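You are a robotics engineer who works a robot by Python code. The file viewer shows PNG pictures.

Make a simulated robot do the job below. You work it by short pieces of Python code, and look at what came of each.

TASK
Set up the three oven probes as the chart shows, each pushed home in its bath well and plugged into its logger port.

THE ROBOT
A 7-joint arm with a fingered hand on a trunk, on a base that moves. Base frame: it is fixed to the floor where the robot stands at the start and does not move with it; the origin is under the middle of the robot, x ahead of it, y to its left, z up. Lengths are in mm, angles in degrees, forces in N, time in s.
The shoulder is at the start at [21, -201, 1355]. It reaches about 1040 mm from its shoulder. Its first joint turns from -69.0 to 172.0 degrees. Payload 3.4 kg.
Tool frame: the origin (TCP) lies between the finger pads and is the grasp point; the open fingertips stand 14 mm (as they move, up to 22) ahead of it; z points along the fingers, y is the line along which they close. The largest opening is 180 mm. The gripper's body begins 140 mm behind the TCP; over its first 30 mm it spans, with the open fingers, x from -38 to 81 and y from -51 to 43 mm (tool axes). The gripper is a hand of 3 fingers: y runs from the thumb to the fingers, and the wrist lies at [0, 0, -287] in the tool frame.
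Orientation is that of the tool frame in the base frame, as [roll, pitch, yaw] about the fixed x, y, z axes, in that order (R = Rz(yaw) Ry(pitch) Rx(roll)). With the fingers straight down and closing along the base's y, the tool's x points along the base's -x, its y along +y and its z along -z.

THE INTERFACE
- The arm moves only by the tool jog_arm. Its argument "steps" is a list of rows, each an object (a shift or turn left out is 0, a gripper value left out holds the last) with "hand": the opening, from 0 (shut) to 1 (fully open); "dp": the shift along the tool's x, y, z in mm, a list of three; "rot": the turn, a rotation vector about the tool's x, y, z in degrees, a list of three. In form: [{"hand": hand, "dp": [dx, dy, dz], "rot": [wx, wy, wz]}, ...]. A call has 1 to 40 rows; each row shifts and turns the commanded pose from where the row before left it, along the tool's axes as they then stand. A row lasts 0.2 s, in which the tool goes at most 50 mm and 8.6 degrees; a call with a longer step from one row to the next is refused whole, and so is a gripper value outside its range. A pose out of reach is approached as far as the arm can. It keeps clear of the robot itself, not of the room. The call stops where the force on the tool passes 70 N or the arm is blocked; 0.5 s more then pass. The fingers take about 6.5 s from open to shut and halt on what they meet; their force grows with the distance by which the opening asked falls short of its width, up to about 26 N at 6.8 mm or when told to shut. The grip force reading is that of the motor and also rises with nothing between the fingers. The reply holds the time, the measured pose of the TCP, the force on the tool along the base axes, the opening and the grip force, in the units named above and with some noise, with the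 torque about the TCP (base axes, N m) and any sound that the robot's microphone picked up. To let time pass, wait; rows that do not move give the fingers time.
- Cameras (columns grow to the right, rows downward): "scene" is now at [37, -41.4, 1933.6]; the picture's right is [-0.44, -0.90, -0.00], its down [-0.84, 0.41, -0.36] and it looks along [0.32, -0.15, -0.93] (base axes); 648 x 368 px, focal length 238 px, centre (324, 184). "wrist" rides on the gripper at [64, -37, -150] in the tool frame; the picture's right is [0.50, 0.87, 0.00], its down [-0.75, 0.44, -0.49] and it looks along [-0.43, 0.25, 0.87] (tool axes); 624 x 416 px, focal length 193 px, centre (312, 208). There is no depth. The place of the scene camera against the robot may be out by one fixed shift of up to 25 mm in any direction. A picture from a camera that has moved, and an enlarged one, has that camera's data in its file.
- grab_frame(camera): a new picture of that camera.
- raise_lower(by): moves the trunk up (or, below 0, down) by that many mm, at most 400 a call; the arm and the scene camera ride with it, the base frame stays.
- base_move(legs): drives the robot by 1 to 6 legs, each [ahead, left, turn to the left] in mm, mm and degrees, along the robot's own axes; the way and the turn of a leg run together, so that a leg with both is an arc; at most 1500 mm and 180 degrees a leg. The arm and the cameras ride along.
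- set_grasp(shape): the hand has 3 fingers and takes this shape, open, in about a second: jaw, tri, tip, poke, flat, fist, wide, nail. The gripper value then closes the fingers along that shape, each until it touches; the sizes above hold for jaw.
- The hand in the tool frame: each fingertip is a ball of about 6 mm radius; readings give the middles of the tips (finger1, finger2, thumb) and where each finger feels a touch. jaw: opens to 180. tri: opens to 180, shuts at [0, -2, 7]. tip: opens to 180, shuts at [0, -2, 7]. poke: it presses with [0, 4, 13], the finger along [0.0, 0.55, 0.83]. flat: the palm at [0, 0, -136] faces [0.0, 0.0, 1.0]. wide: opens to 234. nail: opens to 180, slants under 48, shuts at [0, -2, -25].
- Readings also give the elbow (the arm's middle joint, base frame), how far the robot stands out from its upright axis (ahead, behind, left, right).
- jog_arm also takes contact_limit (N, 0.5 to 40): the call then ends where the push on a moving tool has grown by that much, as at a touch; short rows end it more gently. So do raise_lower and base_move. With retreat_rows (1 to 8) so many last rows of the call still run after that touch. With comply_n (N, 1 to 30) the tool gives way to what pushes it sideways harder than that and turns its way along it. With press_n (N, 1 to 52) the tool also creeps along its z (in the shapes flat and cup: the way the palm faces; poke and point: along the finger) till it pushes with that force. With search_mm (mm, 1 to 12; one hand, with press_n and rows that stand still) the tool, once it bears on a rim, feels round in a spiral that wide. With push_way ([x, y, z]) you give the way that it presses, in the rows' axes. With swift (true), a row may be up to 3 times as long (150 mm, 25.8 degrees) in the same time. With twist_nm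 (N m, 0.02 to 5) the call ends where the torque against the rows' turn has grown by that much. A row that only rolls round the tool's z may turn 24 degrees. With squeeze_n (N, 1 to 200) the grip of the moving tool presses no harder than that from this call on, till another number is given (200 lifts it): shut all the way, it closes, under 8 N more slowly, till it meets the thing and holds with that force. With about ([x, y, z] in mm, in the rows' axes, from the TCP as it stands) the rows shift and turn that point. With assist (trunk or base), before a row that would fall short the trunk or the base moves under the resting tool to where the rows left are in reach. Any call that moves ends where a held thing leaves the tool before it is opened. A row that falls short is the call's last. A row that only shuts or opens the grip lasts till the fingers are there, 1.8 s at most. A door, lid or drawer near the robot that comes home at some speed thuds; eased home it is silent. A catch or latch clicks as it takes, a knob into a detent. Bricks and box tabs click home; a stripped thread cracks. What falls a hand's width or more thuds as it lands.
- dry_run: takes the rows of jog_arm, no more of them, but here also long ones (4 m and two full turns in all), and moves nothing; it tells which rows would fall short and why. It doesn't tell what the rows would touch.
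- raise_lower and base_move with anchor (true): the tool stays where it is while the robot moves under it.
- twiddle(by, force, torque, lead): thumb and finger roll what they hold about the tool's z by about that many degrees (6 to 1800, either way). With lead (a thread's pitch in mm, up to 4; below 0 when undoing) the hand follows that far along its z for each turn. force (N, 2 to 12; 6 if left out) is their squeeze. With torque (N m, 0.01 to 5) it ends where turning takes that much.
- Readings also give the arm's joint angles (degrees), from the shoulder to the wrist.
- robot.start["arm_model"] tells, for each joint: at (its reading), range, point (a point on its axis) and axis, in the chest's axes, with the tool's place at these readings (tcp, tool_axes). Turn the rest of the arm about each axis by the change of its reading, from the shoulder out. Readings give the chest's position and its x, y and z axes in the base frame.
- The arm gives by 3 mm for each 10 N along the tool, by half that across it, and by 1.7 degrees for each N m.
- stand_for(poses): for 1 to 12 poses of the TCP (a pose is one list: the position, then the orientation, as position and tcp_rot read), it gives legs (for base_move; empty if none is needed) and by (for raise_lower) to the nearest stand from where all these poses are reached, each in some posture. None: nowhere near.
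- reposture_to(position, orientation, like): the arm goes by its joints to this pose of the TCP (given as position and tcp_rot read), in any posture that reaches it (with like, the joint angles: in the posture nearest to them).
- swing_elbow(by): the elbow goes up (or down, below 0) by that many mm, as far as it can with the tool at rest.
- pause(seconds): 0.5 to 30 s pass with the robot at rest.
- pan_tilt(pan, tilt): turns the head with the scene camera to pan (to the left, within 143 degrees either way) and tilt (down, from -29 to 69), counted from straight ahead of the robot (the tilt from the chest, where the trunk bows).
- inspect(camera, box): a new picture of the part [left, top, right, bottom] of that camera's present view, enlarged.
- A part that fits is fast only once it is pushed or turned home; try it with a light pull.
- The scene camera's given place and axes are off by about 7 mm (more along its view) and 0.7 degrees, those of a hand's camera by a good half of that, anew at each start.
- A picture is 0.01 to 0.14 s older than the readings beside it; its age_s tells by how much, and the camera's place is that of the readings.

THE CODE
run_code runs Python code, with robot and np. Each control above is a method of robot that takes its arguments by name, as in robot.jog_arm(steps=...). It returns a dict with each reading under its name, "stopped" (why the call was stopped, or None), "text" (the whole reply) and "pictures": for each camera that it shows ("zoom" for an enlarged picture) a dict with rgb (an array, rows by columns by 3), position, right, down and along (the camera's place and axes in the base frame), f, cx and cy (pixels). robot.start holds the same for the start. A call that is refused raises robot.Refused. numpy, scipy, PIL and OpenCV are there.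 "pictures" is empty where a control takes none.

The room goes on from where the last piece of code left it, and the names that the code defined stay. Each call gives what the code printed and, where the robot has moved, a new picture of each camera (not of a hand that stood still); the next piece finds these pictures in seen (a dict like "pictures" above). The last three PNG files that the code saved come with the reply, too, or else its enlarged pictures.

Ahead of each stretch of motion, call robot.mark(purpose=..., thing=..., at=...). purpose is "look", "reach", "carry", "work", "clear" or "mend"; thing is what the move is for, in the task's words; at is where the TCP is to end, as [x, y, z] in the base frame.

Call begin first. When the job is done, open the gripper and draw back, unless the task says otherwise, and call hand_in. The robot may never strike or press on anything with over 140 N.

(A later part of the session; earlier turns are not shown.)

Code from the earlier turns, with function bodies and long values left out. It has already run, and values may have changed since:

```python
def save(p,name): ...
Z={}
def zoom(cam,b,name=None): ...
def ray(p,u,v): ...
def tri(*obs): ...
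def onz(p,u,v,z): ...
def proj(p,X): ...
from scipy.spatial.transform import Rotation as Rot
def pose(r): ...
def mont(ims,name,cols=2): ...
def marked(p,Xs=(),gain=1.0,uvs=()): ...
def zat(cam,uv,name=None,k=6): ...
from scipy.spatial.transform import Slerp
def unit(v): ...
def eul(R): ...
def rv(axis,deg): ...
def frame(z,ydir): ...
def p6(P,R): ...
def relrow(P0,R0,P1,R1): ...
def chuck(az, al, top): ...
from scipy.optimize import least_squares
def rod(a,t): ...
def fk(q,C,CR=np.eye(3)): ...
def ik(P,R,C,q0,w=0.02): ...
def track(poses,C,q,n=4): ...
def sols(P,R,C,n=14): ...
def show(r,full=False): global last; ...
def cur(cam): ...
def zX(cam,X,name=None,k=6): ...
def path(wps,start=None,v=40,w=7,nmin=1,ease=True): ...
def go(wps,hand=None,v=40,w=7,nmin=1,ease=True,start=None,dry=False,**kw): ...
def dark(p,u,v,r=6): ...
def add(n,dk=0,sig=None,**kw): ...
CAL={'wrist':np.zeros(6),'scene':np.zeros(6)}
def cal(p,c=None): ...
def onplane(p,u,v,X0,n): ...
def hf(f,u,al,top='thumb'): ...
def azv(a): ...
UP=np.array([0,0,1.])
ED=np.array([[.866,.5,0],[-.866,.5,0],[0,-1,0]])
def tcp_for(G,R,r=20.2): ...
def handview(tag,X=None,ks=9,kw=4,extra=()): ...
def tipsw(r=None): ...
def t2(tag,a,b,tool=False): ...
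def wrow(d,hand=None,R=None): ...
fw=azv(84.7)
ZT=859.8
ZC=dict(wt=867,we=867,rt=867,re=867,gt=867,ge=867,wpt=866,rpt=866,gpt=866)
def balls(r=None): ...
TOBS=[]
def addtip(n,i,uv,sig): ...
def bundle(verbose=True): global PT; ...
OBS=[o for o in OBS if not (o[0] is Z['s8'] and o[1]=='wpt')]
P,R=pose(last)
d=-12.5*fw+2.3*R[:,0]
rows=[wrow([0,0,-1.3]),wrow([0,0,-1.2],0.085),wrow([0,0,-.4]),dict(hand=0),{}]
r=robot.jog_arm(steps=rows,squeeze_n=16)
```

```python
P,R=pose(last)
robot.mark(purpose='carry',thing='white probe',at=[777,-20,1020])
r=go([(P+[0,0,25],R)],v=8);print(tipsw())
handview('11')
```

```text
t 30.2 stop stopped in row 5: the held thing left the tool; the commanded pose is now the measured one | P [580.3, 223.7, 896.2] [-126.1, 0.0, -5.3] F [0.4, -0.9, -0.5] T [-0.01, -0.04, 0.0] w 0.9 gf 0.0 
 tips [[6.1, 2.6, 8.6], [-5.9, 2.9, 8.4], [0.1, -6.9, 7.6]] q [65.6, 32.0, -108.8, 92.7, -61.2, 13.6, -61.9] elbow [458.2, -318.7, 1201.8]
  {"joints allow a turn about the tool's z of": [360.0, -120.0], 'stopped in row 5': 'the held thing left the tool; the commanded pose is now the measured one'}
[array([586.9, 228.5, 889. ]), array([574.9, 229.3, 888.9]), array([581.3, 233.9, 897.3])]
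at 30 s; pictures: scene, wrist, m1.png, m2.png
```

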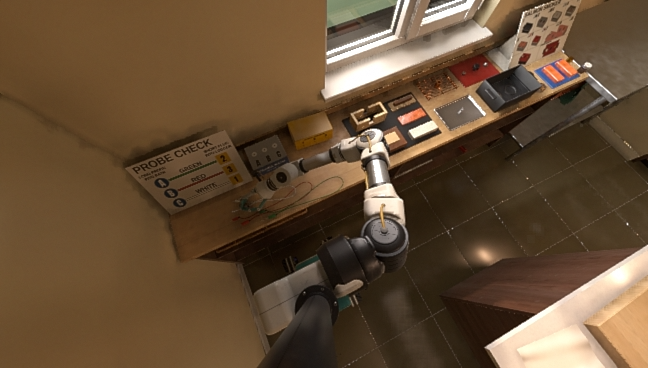

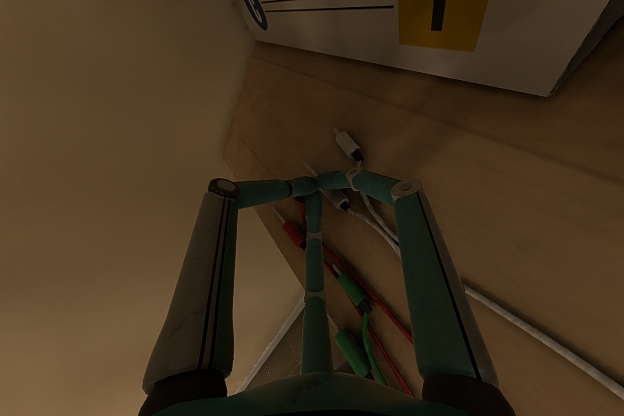

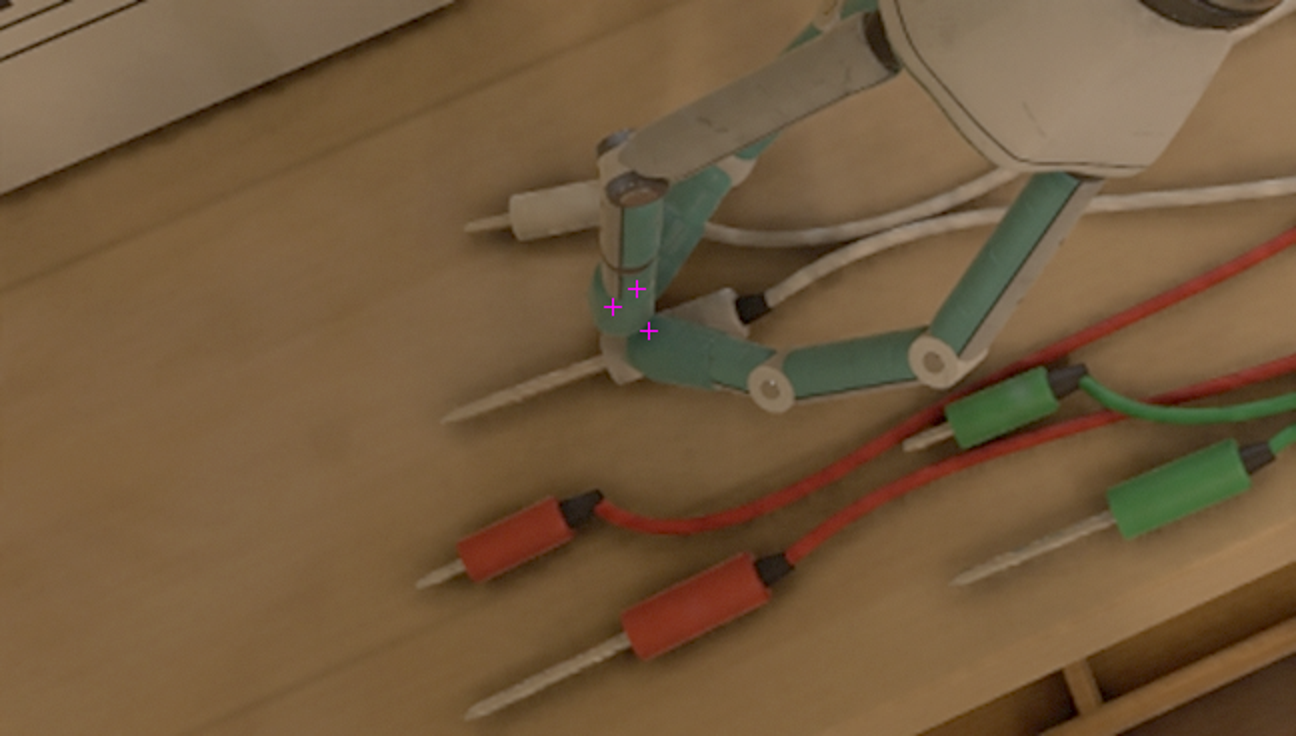

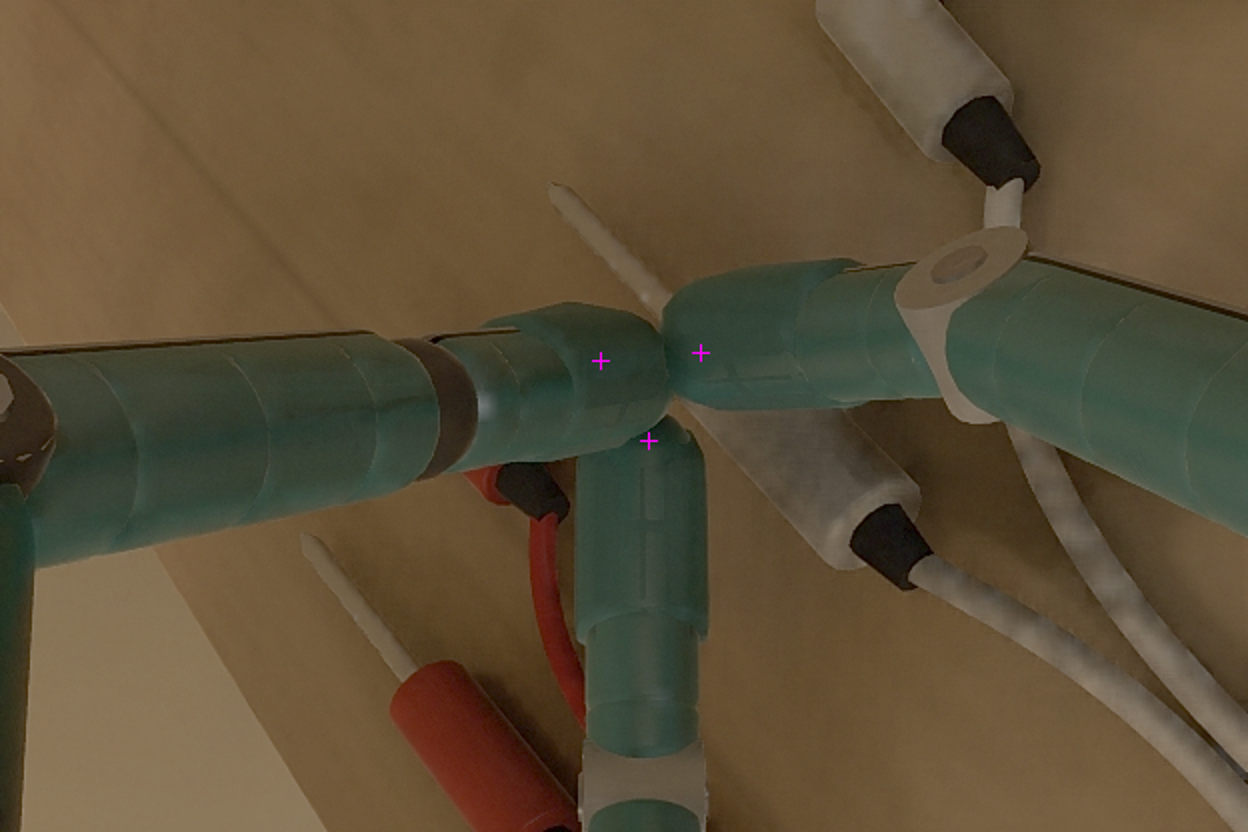

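```python
t2('10',(407,396),(432,137));t2('10',(736,281),(795,552))
tp=t2('11',(441,423),(550,183));ex=t2('11',(767,303),(922,571));print(np.degrees(np.arctan2(*(tp-ex)[1::-1])))
w=cal(Z['w11'])
for uv in [(1005,190),(1003,225),(1035,440),(1062,510),(1110,578),(1180,650)]: print('cord',onz(w,uv[0]/2,uv[1]/2,ZT+2))
C=np.array(last['chest position']);AL=35
fw=unit((tp-ex)*[1,1,0]);Rw=hf(fw,UP,AL,'f1');Pw=np.array([579,222,935.])
qg,e,el=ik(Pw,Rw,C,np.array([60,37,-102,110,50,-18,62.]));print(qg,e,el)
qs,_,_=ik(Pw,pose(last)[1],C,np.array(last['joint angles']))
for s_ in np.linspace(0,1,7):
    p,r_,js=fk(qs+(qg-qs)*s_,C);print(p,'z',r_[:,2],'elbow',js[3],'wrist',js[5])
track([('pick',[580,225,878],Rw),('bathC',[778,-20,1020],hf(-UP,azv(180),35,'f1')),('bathA',[778,85,965],hf(-UP,azv(180),35,'f1')),('pick',[630,245,878],hf(azv(80),UP,35,'f1')),('p1',[720,-150,895],hf(azv(-5),UP,35,'f1'))],C,qg,6);
```

```text
[585.7 290.7 866.5] tool [ -1.  -33.8  58.7] [0.5, 0.5]
[577.6 204.2 866.6] tool [ -1.2  17.2 -11.6] [0.5, 0.5]
[583.9 290.  866.9] tool [ -2.6 -15.4  70.8] [0.2, 0.2]
[577.2 203.5 866.3] tool [-1.2 36.2  1.2] [0.5, 0.5]
85.57721906247197
cord [616.7 223.8 861.8]
cord [613.3 221.5 861.8]
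cord [595.9 202.7 861.8]
cord [591.5 195.1 861.8]
cord [588.9 185.9 861.8]
cord [587.6 175.1 861.8]
[  64.6   36.6 -103.8  115.8   56.3  -19.1   62. ] 0.00276394670767939 [ 445.5 -343.3 1211.3]
[579. 222. 935.] z [ 0.1  0.8 -0.6] elbow [ 466.8 -328.2 1237.5] wrist [ 557.6   -9.1 1104.2]
[591.4 245.9 982.9] z [ 0.1  0.9 -0.5] elbow [ 463.4 -330.7 1232.8] wrist [ 562.    -4.7 1120. ]
[ 613.7  253.9 1011. ] z [ 0.2  0.9 -0.4] elbow [ 460.  -333.3 1228.3] wrist [ 568.4   -4.1 1128.9]
[ 633.7  250.4 1015.3] z [ 0.2  0.9 -0.4] elbow [ 456.5 -335.8 1223.9] wrist [ 573.9   -5.9 1130.3]
[639.8 241.1 997.9] z [ 0.2  0.9 -0.4] elbow [ 452.9 -338.3 1219.6] wrist [ 575.9   -8.6 1124.7]
[622.9 230.6 967.1] z [ 0.2  0.8 -0.5] elbow [ 449.2 -340.8 1215.4] wrist [ 572.1  -11.1 1113.7]
[579. 222. 935.] z [ 0.1  0.8 -0.6] elbow [ 445.5 -343.3 1211.3] wrist [ 560.9  -12.6 1099.8]
pick [  60.6   33.7 -106.   108.8   55.6  -14.6   58.6] 0.0 0.0 elbow [ 442.5 -326.7 1185.1]
bathC [ 108.    29.8 -135.1  116.9   44.6  -54.3  -11.1] 0.1 0.3 elbow [ 487.9 -308.9 1443.3]
bathA [  99.1   14.8 -131.6  106.7   44.9  -57.6   -4.4] 0.0 0.0 elbow [ 529.3 -213.1 1396.9]
pick [ 52.9  29.7 -93.5 102.9  56.6 -22.   55.9] 0.2 0.2 elbow [ 431.2 -302.2 1145.8]
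p1 [ -0.2  29.4 -34.6 113.4 -19.3 -58.5 116.7] 0.0 0.3 elbow [ 178.3 -312.9 1013.6]
at 30 s; pictures: none, as the robot has not moved
```

```python
robot.mark(purpose='mend',thing='white probe',at=[579,222,925])
go([([580,222,932],None)],hand=0.16,v=15,nmin=5)
Pw=np.array([579,226,925.])
show(robot.reposture_to(position=[float(x) for x in Pw],orientation=eul(Rw),like=[float(x) for x in qg]))
handview('12',X=[580,235,885],ks=8,kw=3)
```

```text
t 31.6 stop None | P [579.2, 222.8, 930.9] [-126.1, 0.0, -5.3] F [0.6, 0.2, -0.3] T [-0.01, 0.03, -0.01] w 29.5 gf 0.0 
 tips [[18.3, 10.2, 7.5], [-17.4, 10.3, 6.8], [-0.4, -20.9, 7.0]] q [71.6, 33.0, -111.5, 96.8, -62.5, 13.1, -56.0] elbow [470.3, -327.9, 1235.4]
  {"joints allow a turn about the tool's z of": [360.0, -120.0]}
t 34.8 stop None | P [578.3, 226.0, 926.4] [144.6, -45.2, 130.6] F [-1.1, -0.4, 0.8] T [-0.01, -0.01, 0.0] w 29.5 gf 0.1 
 tips [[18.3, 10.2, 7.5], [-17.4, 10.3, 6.8], [-0.4, -20.9, 7.0]] q [62.8, 35.4, -102.3, 114.8, 54.8, -20.5, 62.3] elbow [442.7, -338.1, 1196.3]
at 35 s; pictures: scene, wrist, m1.png, m2.png
```

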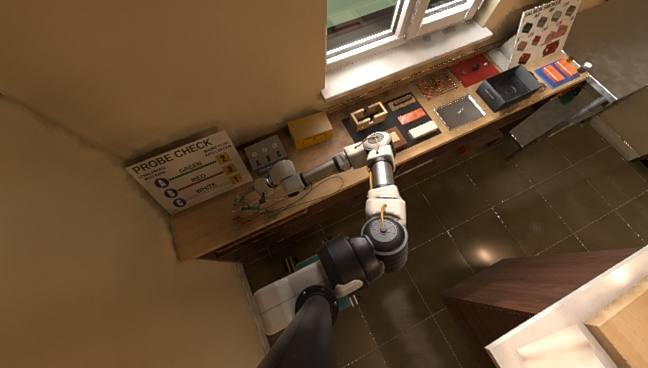

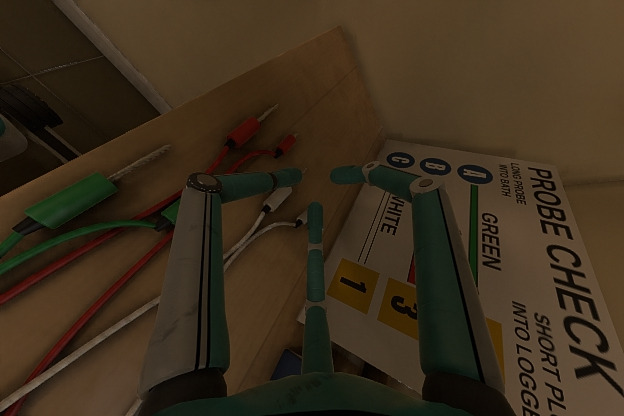

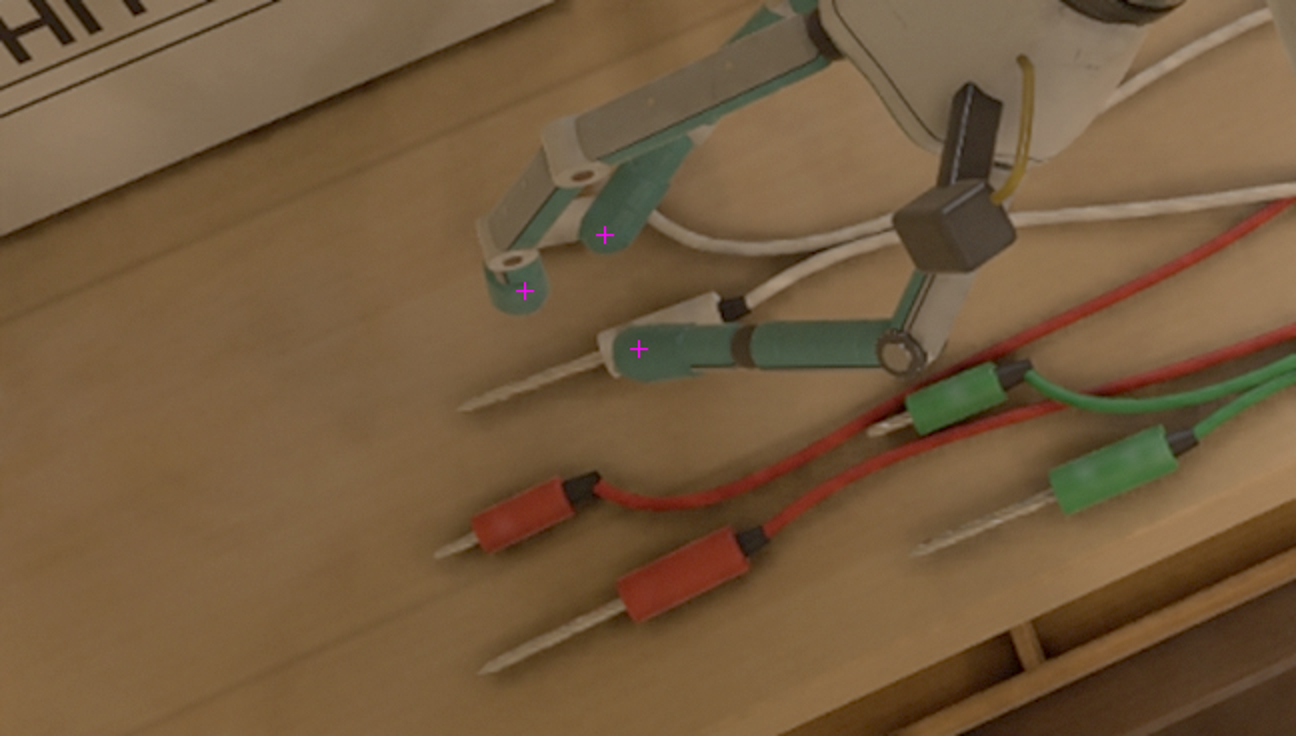

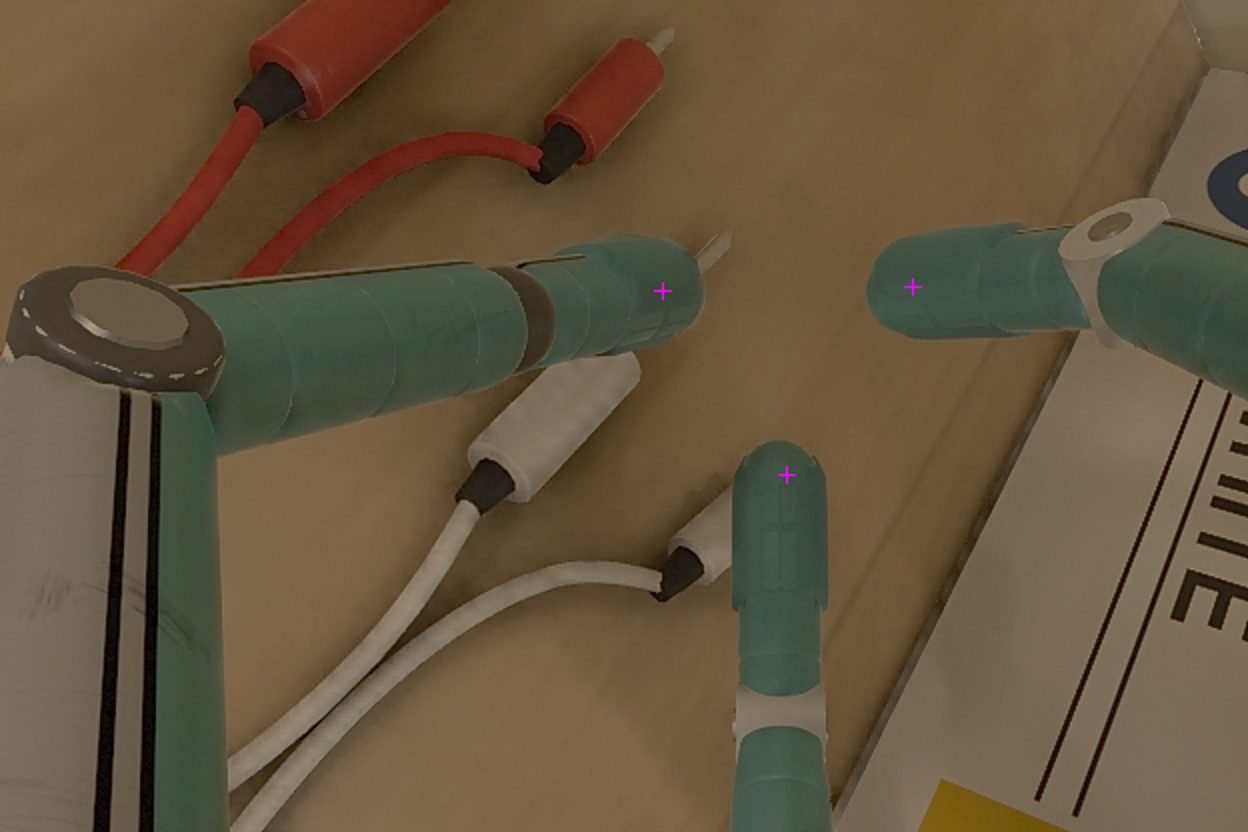

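```python
def add2(n,sig=None,**kw): add(n,0,sig,**{k:(v[0]/2,v[1]/2) for k,v in kw.items()})
add2('w12',1.3,rpt=(672,29),re=(250,113),wt2=(731,231),we2=(468,507));add2('s12',rpt=(434,556),re=(765,535),wt2=(457,410),we2=(747,303))
add2('s11',wt2=(441,423),we2=(767,303));add2('w11',1.5,wt2=(550,183),we2=(922,571));ZC.update(wt2=867,we2=867)
bundle(False);tp,ex=PT['wt2'],PT['we2'];print(tp,ex)
E1=np.array([.866,.5,0])
def tcp_for(G,R,r=20.6): return np.array(G,float)-R@(-E1*r/2+[0,0,7.2])
fw=unit((tp-ex)*[1,1,0]);Rw=hf(fw,UP,AL,'f1');Gw=ex+23.5*fw;Gw[2]=ZT+7.4
Pg=tcp_for(Gw,Rw);print(Pg)
robot.mark(purpose='reach',thing='white probe',at=[float(x) for x in Pg])
r=go([(Pg+4*fw+[0,0,12],Rw),(Pg+3*fw+[0,0,2],Rw),(Pg+[0,0,-1],Rw)],v=9,contact_limit=5)
print(tipsw())
handview('13')
```

```text
cal [-2.55, 6.8, -0.99, 0.1, -0.22, -0.29, 11.88, 4.81, -7.3, -0.3, -0.08, -0.13] sd [0.6 0.5 0.9 0.1 0.1 0.1 4.9 4.5 1.9 0.2 0.2 0.1] rms 0.5662253487068688
[('s8', 'gt', [1.1, -0.6])]
[583.4 289.5 866.9] [577.1 202.6 867. ]
[578.8 226.1 879.8]
t 37.3 stop None | P [578.3, 227.5, 879.1] [144.2, -45.4, 131.6] F [0.3, 1.0, 2.4] T [0.05, 0.03, 0.02] w 29.4 gf 0.1 
 tips [[18.3, 10.2, 7.5], [-18.6, 10.7, 7.2], [0.2, -19.5, 6.9]] q [60.5, 33.1, -104.8, 109.0, 56.5, -16.1, 57.5] elbow [438.6, -327.1, 1176.8]
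  {'touch': [None, None, [-3.6, -20.7, 14.6]], "joints allow a turn about the tool's z of": [170.0, -350.0]}
[array([579.2, 245.6, 892. ]), array([596.8, 226.1, 866.2]), array([561.4, 228.8, 867.3])]
at 37 s; pictures: scene, wrist, m1.png, m2.png
```

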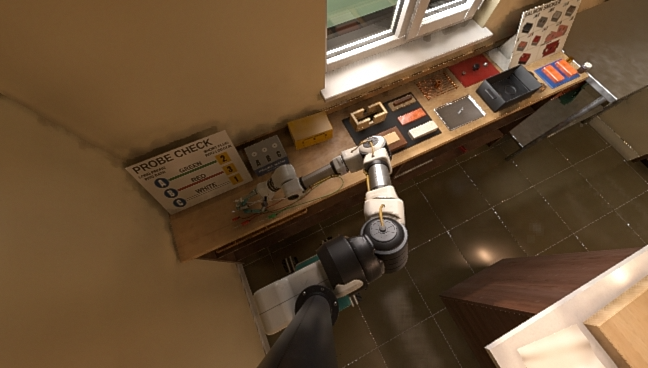

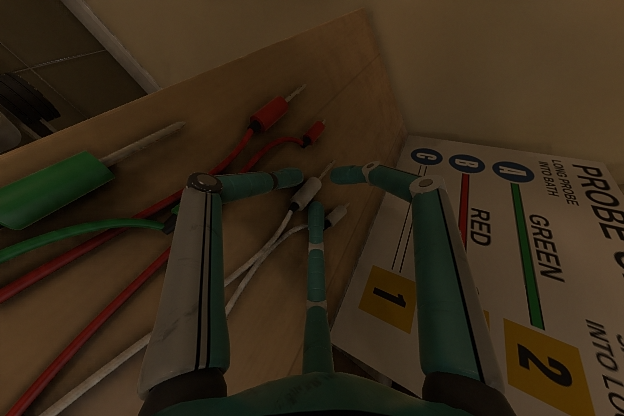

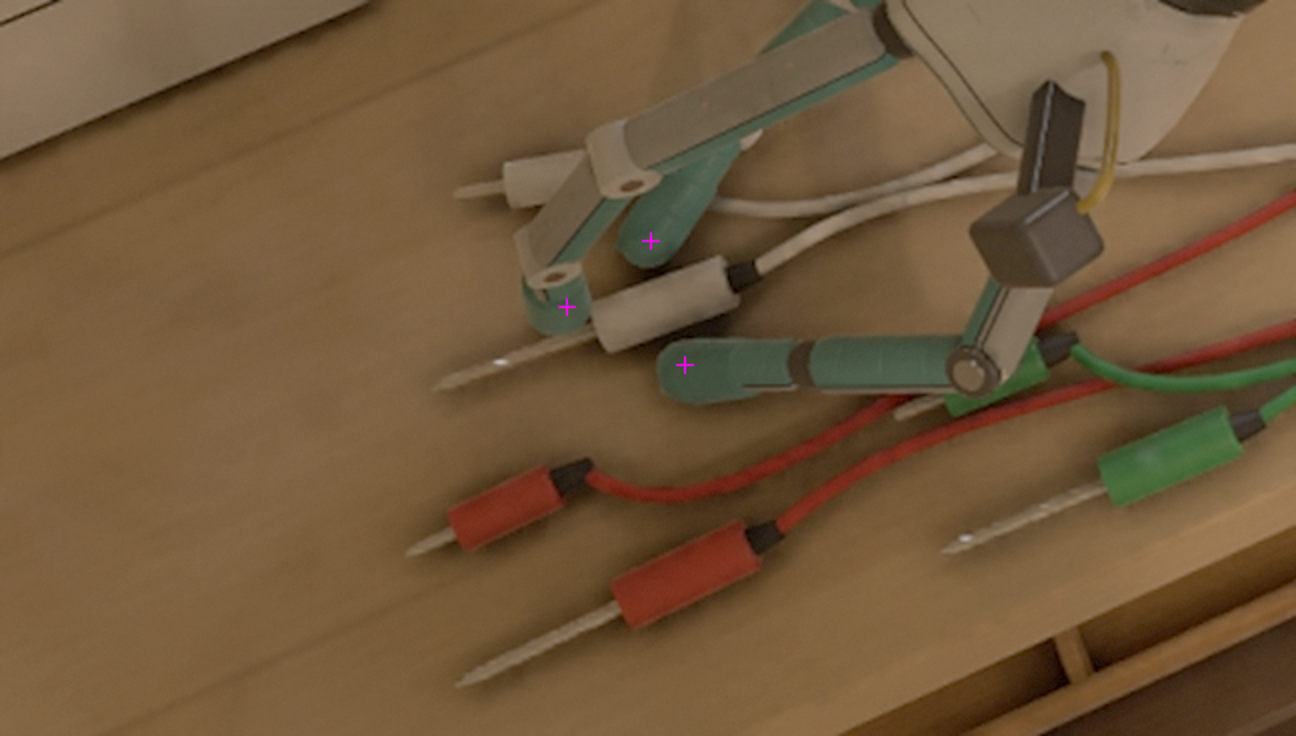

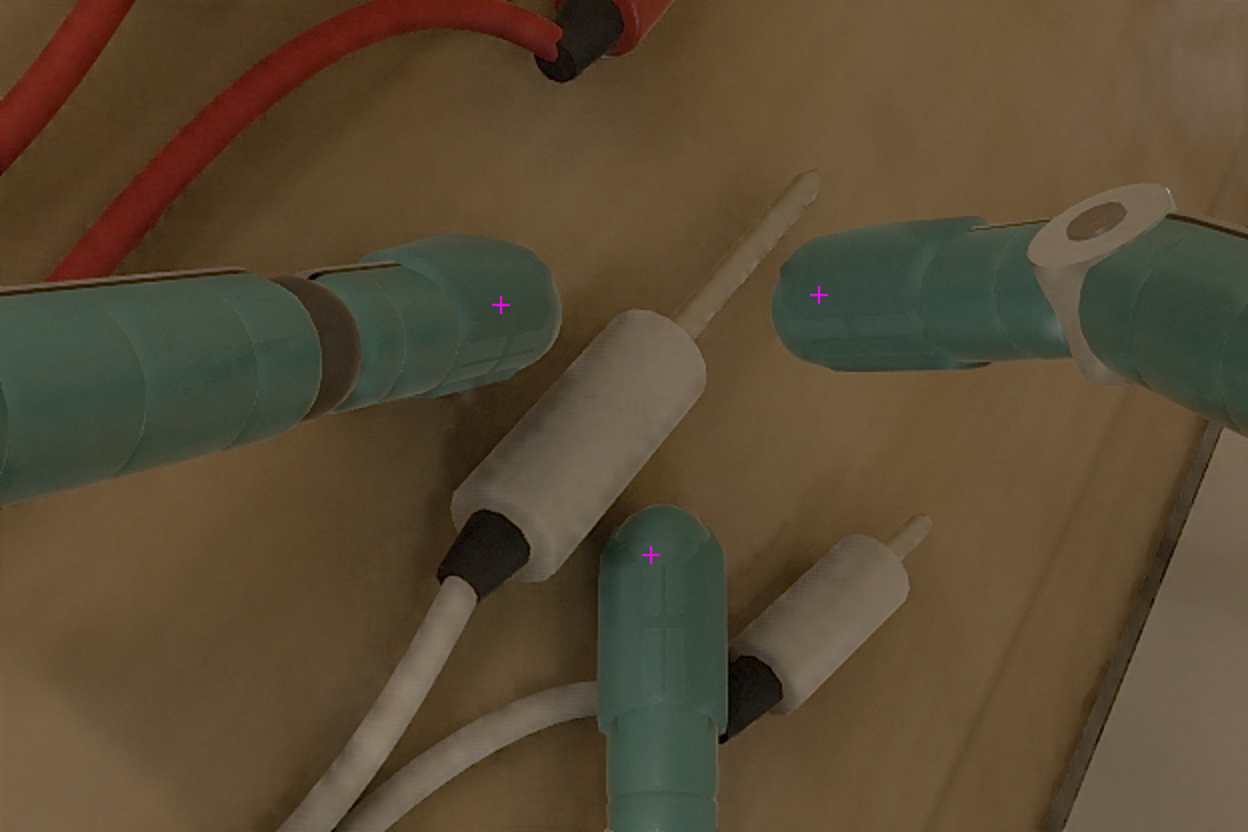

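```python
rows=[wrow([0,0,-1.3]-1*fw,0.135),wrow([0,0,-1.2]-1*fw,0.11),wrow([0,0,-.5],0.085),dict(hand=0.06),{}]
r=robot.jog_arm(steps=rows,squeeze_n=12);show(r);print(tipsw())
handview('14')
```

```text
t 39.0 stop None | P [578.9, 223.8, 876.3] [144.3, -45.3, 131.3] F [0.8, -0.9, 3.0] T [0.04, -0.01, -0.02] w 17.8 gf 12.2 
 tips [[5.4, 2.3, 4.0], [-6.4, 7.7, 4.9], [0.5, -10.3, 5.3]] q [60.5, 33.4, -105.2, 108.9, 56.8, -15.7, 57.0] elbow [439.2, -325.0, 1180.9]
  {'mean force': [-0.12, -0.12, 2.25], 'touch': [[3.1, 2.2, 10.0], [-6.6, 4.2, 6.2], [-1.7, -7.8, 6.3]], "joints allow a turn about the tool's z of": [170.0, -350.0]}
[array([578.7, 230.4, 878.8]), array([589. , 226.2, 872.1]), array([569.9, 226.1, 869.4])]
at 39 s; pictures: scene, wrist, m1.png, m2.png
```

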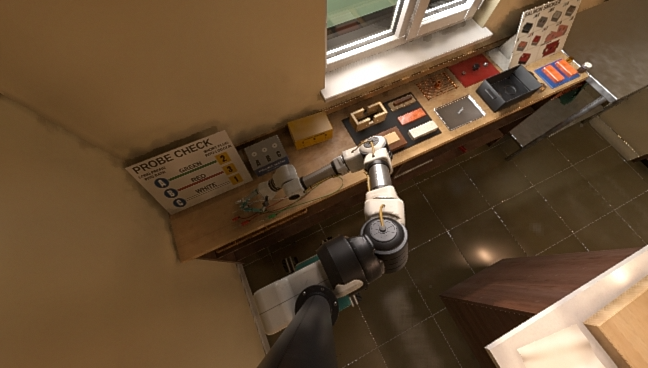

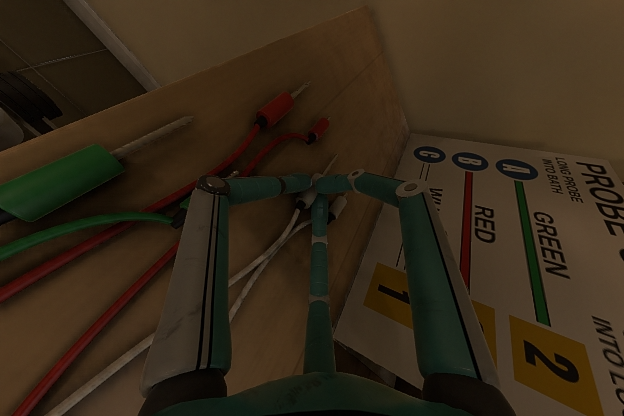

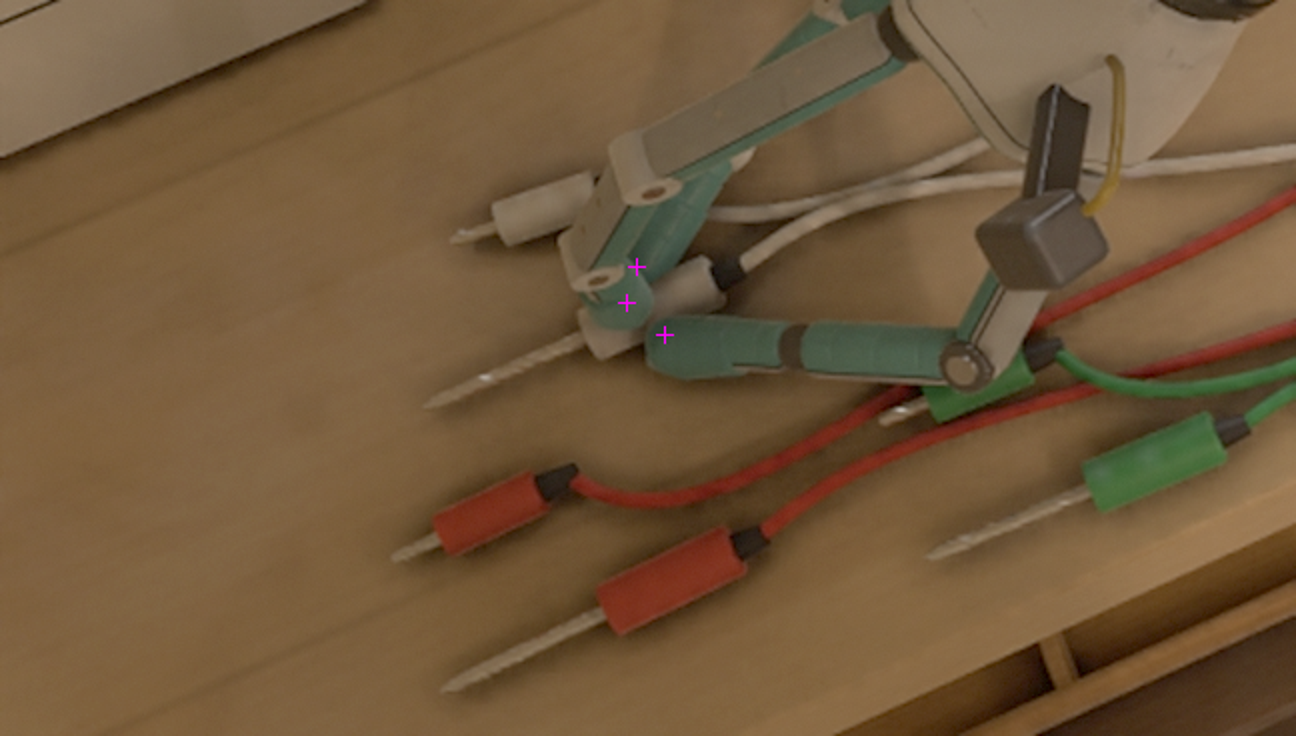

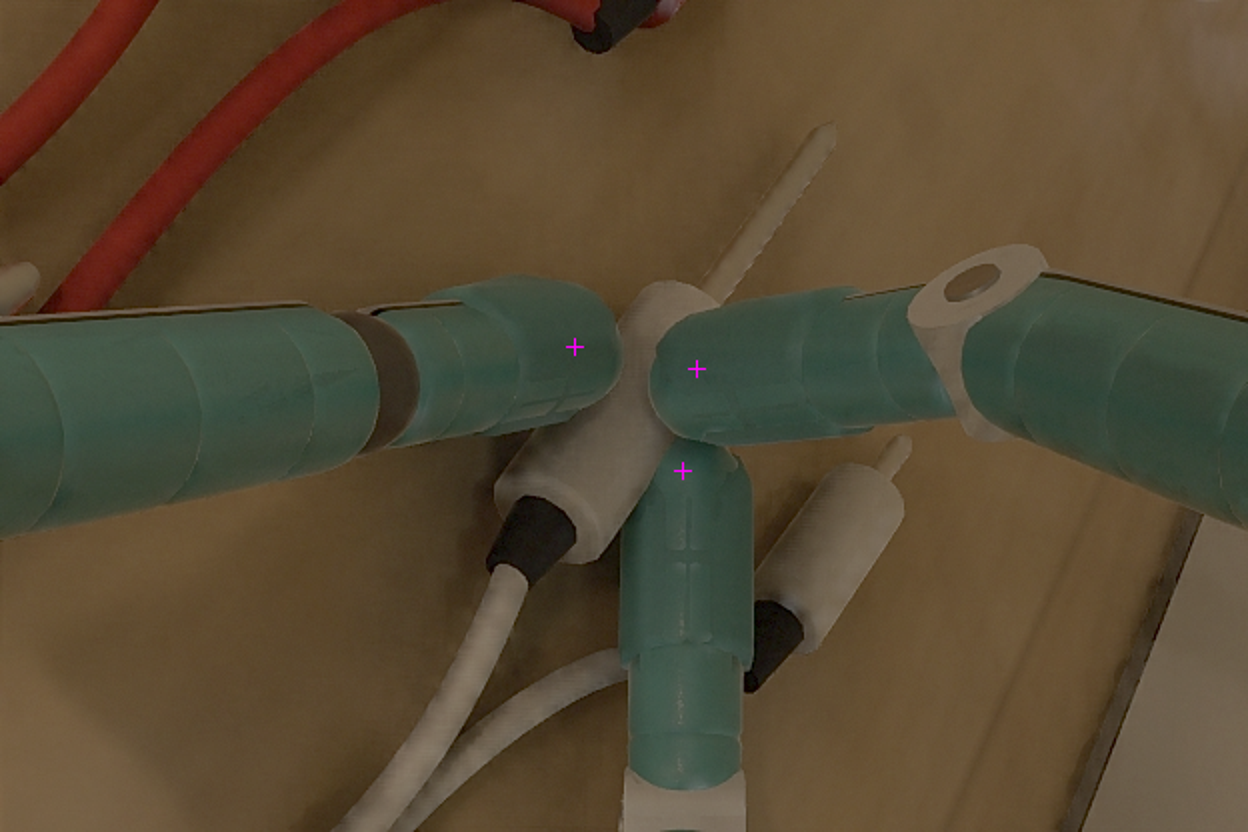

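```python
robot.mark(purpose='mend',thing='white probe',at=[579,224,873])
r=robot.jog_arm(steps=[dict(hand=0.122),{},wrow([0,0,-1.5]),{},{}],squeeze_n=4);show(r);print(tipsw())
r=robot.jog_arm(steps=[wrow([0,0,-1.0],0.102),wrow([0,0,-.5]),dict(hand=0.083),{},{}]);show(r);print(tipsw())
handview('15')
```

```text
t 41.0 stop None | P [578.7, 225.1, 878.1] [143.7, -45.4, 131.7] F [1.2, 0.5, 9.3] T [0.02, -0.03, -0.02] w 22.6 gf 0.2 
 tips [[15.7, 8.5, 7.0], [-13.7, 8.9, 6.6], [-0.4, -15.9, 6.5]] q [60.5, 33.3, -105.2, 108.7, 56.9, -15.4, 56.8] elbow [443.3, -326.1, 1181.2]
  {'mean force': [1.07, -0.26, 9.77], 'touch': [None, [-24.6, 9.1, 7.0], [-4.4, -17.5, 14.3]], "joints allow a turn about the tool's z of": [170.0, -350.0]}
[array([579.3, 241. , 888.9]), array([593.3, 225.3, 868.3]), array([565.3, 226.7, 867.5])]
t 42.4 stop None | P [577.3, 224.6, 875.5] [144.2, -45.6, 131.6] F [-2.9, -1.2, 8.3] T [0.05, 0.1, 0.03] w 17.0 gf 3.9 
 tips [[7.6, 3.5, 5.1], [-10.6, 9.1, 5.3], [-1.0, -12.4, 5.9]] q [60.6, 33.3, -105.5, 108.6, 57.3, -15.2, 56.6] elbow [443.3, -326.1, 1181.2]
  {'mean force': [-2.27, -0.32, 7.69], 'touch': [[3.1, 1.6, 8.0], [-8.1, 5.2, 6.0], [-3.5, -10.8, 11.7]], "joints allow a turn about the tool's z of": [170.0, -350.0]}
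[array([577.1, 233.6, 879.5]), array([590.5, 225.5, 868.6]), array([567.1, 226.1, 866.4])]
at 43 s; pictures: scene, wrist, m1.png, m2.png
```

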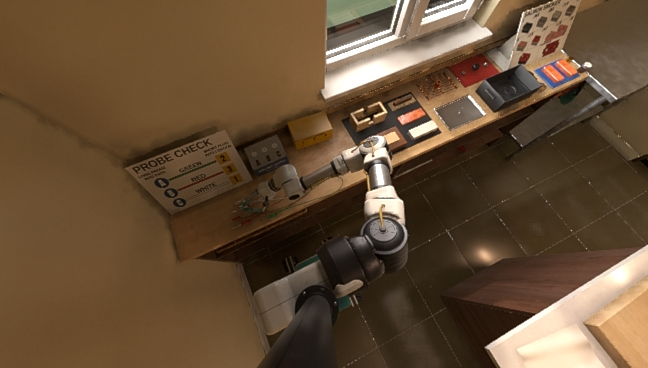

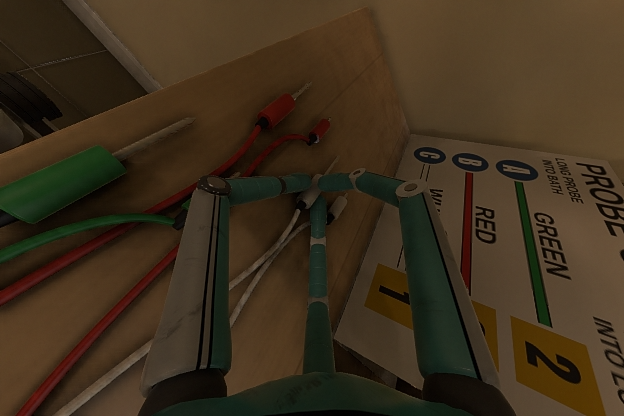

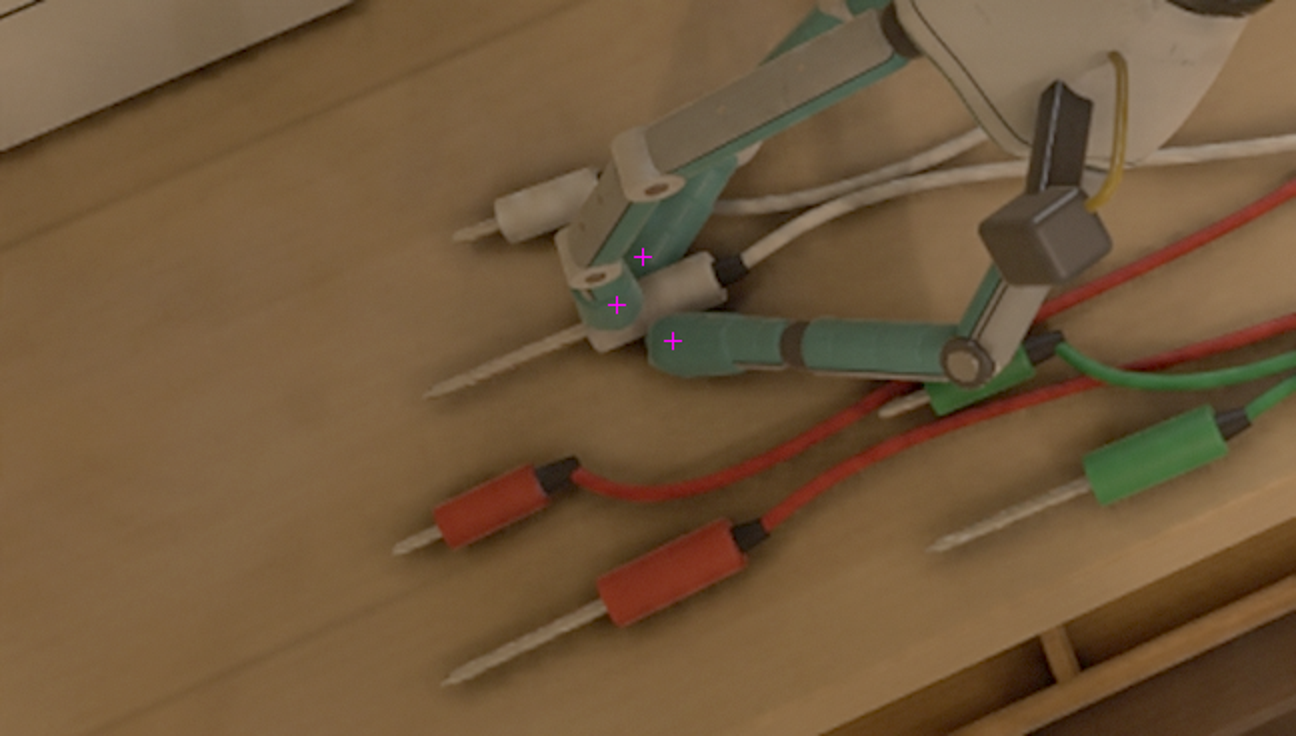

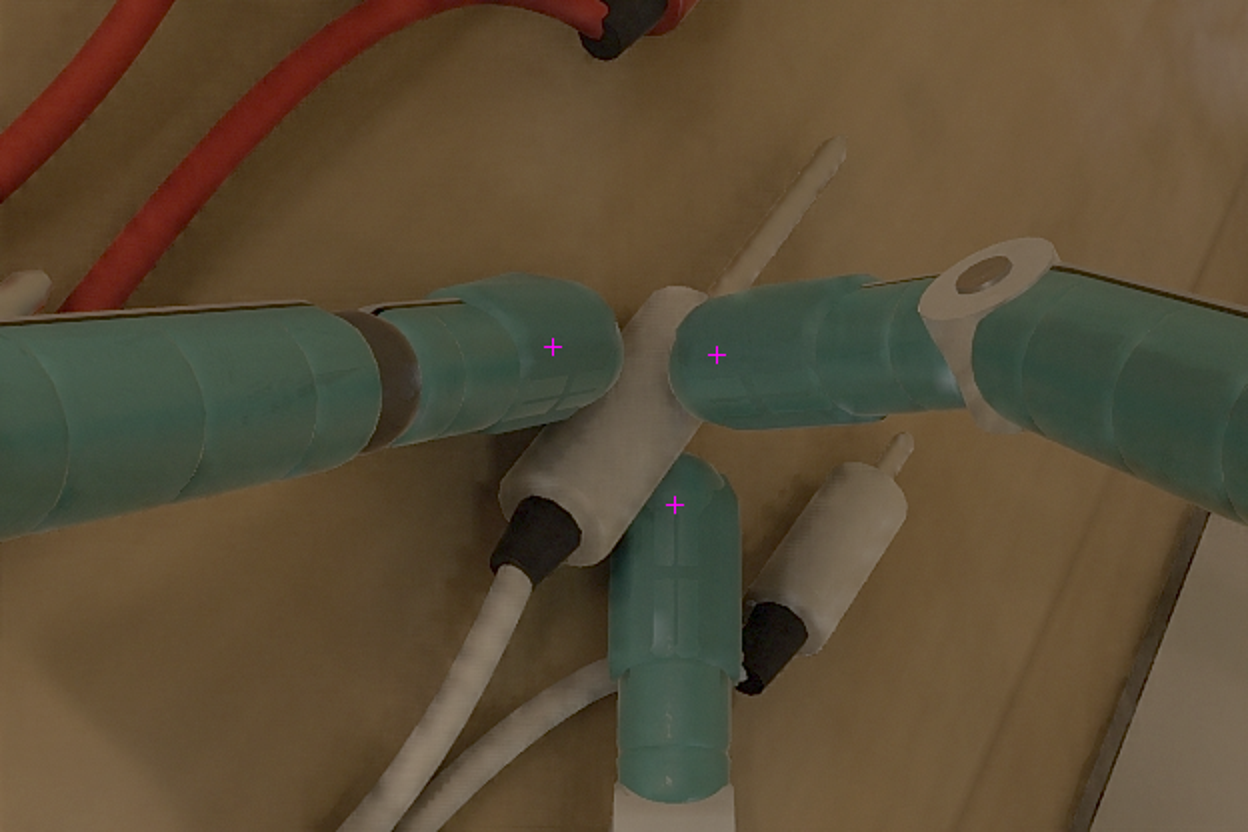

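```python
P,R=pose(last)
robot.mark(purpose='carry',thing='white probe',at=[777,-20,1020])
r=go([(P+[0,0,22],R)],v=7);print(tipsw())
handview('16')
```

```text
t 44.2 stop None | P [578.8, 223.3, 893.7] [144.4, -45.3, 131.3] F [0.1, 0.6, -0.2] T [0.0, 0.01, -0.04] w 15.8 gf 3.1 
 tips [[6.9, 4.4, 6.7], [-10.9, 7.7, 7.2], [-1.0, -12.4, 5.9]] q [61.5, 34.3, -104.1, 111.2, 56.8, -17.6, 58.2] elbow [440.3, -333.1, 1184.8]
  {'touch': [[2.8, 2.2, 8.4], [-8.9, 4.1, 7.0], [-1.7, -8.3, 5.4]], "joints allow a turn about the tool's z of": [170.0, -350.0]}
[array([579.9, 233.4, 896.6]), array([591.1, 225.2, 885. ]), array([568.6, 224.8, 884.5])]
at 44 s; pictures: scene, wrist, m1.png, m2.png
```

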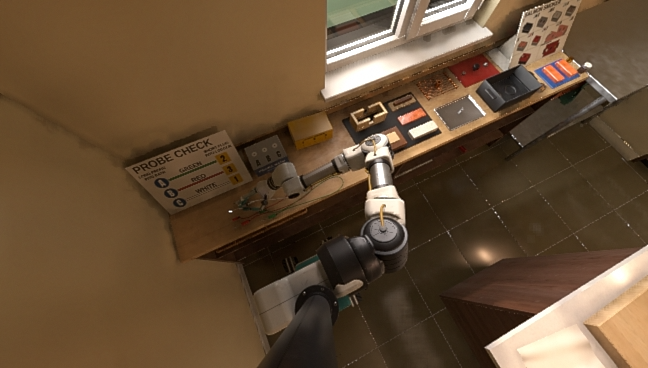

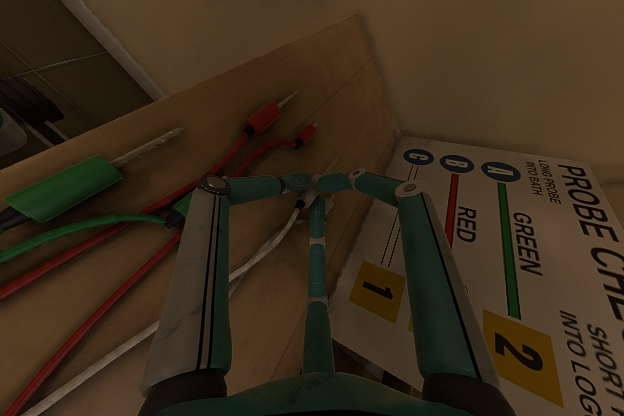

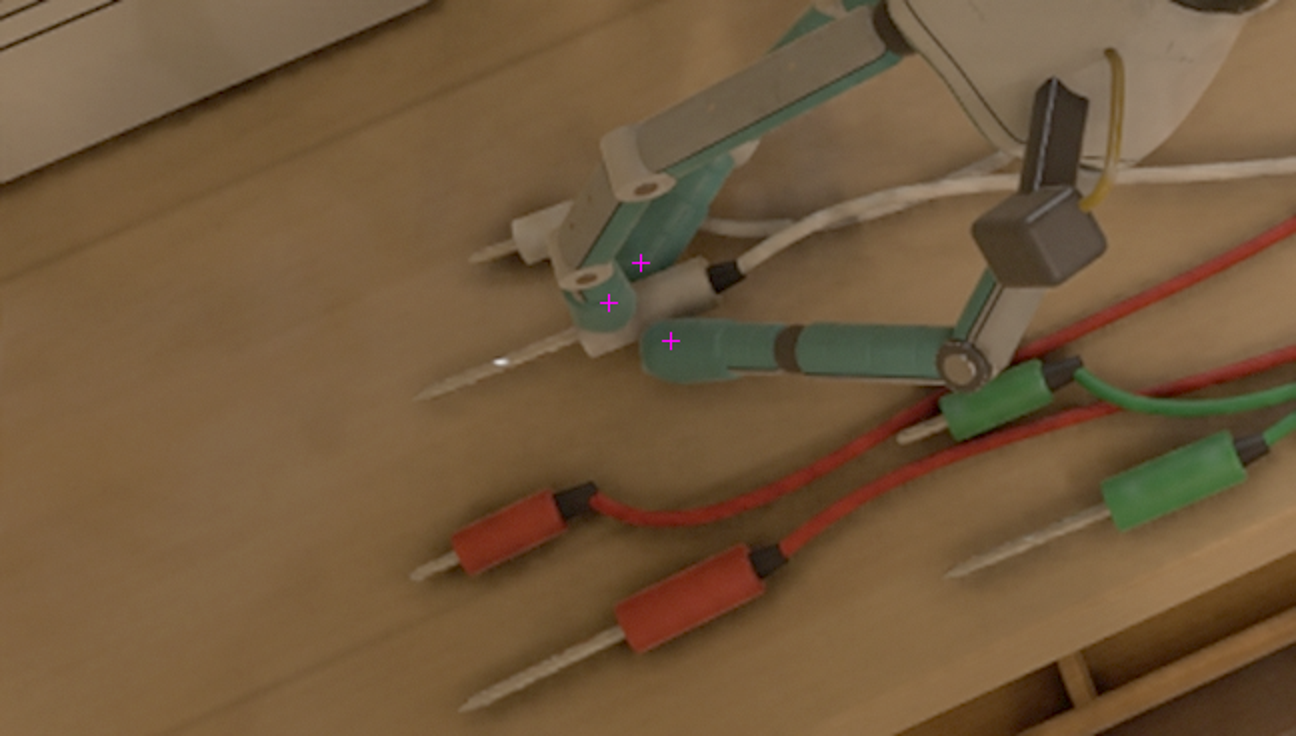

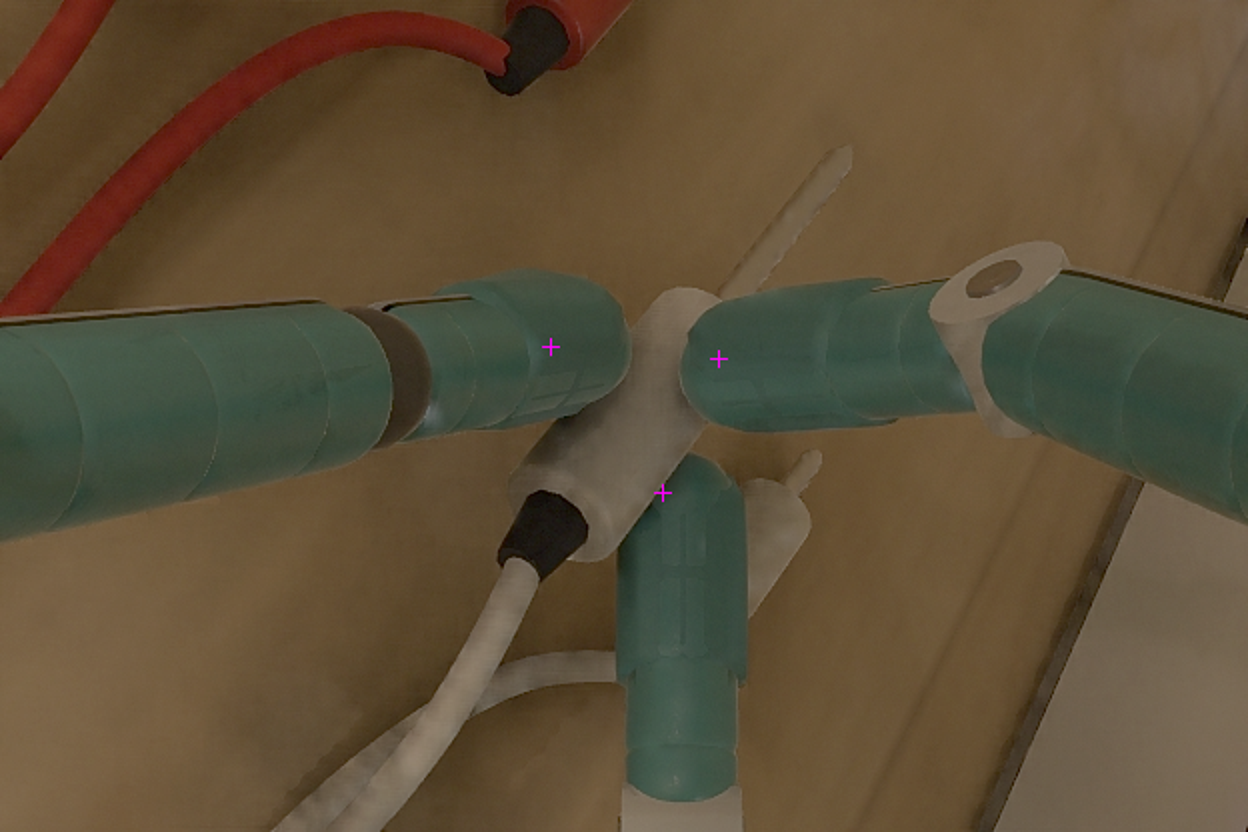

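```python
a=t2('15',(423,398),(840,140),True);b=t2('15',(745,262),(511,573),True)
tpT=t2('16',(413,401),(850,147),True);exT=t2('16',(740,268),(519,567),True)
fT=unit(tpT-exT);print(np.linalg.norm(tpT-exT),fT.round(3).tolist(),unit(a-b).round(3).tolist())
def place(tipT,fT,X,f,u):
    A=frame(fT,E1);B=frame(f,u);R=B@A.T;return np.array(X,float)-R@tipT,R
print({k:PT[k] for k in ['A','B','C','p1','p2','p3']})
Pc,Rc=place(tpT,fT,PT['C']+[0,0,18],-UP,azv(130));print(Pc,Rc[:,2])
P,R=pose(last)
def rmix(Ra,Rb,s): return Slerp([0,1],Rot.from_matrix([Ra,Rb]))(s).as_matrix()
wps=[([590,205,950],rmix(R,Rc,.15)),([660,100,1025],rmix(R,Rc,.55)),(Pc+[-25,25,10],rmix(R,Rc,.92)),(Pc,Rc)]
for p,r_ in wps: print(np.array(p)+r_@tpT)
go(wps,dry=True,v=25,w=6)
track([('w',p,r_) for p,r_ in wps],C,np.array(last['joint angles']));
```

```text
[580.7 288.7 867.4] tool [26.2 14.2 57.4] [0.4, 0.4]
[578.4 202.1 868. ] tool [-17.6  -7.2 -14.2] [0.2, 0.2]
[583.7 288.7 884.6] tool [25.8 15.3 59.1] [1.3, 1.3]
[579.5 202.3 886.3] tool [-16.7  -7.2 -12.9] [1.0, 1.0]
86.55708714860177 [0.491, 0.26, 0.831] [0.506, 0.247, 0.826]
{'A': array([774.6,  84.2, 944.2]), 'B': array([775.6,  32.1, 944.2]), 'C': array([776.4, -19.8, 944.2]), 'p1': array([ 748.6, -153.2,  888.8]), 'p2': array([ 743.3, -212.8,  888.8]), 'p3': array([ 738.1, -272.4,  889. ])}
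[ 770.  -15. 1028.] [ 0.4 -0.4 -0.8]
[590.4 267.  926.7]
[656.3 137.4 970.4]
[748.7  12.9 971.9]
[776.4 -19.8 962.2]
19 every row is in reach
fingertips at the last pose, as now bent (base frame): [[767.0, -12.0, 1019.0], [784.0, -13.0, 1026.0], [767.0, -27.0, 1026.0]]
w [  75.5   33.8 -106.4  117.9   64.3  -32.    57.3] 0.0 0.0 elbow [ 476.7 -327.  1265.2]
w [  99.1   26.4 -109.3  114.6   84.3  -63.    38.2] 0.0 0.1 elbow [ 508.  -281.4 1404.5]
w [ 105.4   14.6 -120.8  104.6   77.9  -79.    24.1] 0.0 0.0 elbow [ 522.5 -208.  1442.7]
w [ 104.6   12.5 -125.2  101.6   73.7  -80.1   21.3] 0.0 0.0 elbow [ 526.3 -195.1 1435.8]
at 44 s; pictures: scene, wrist
```

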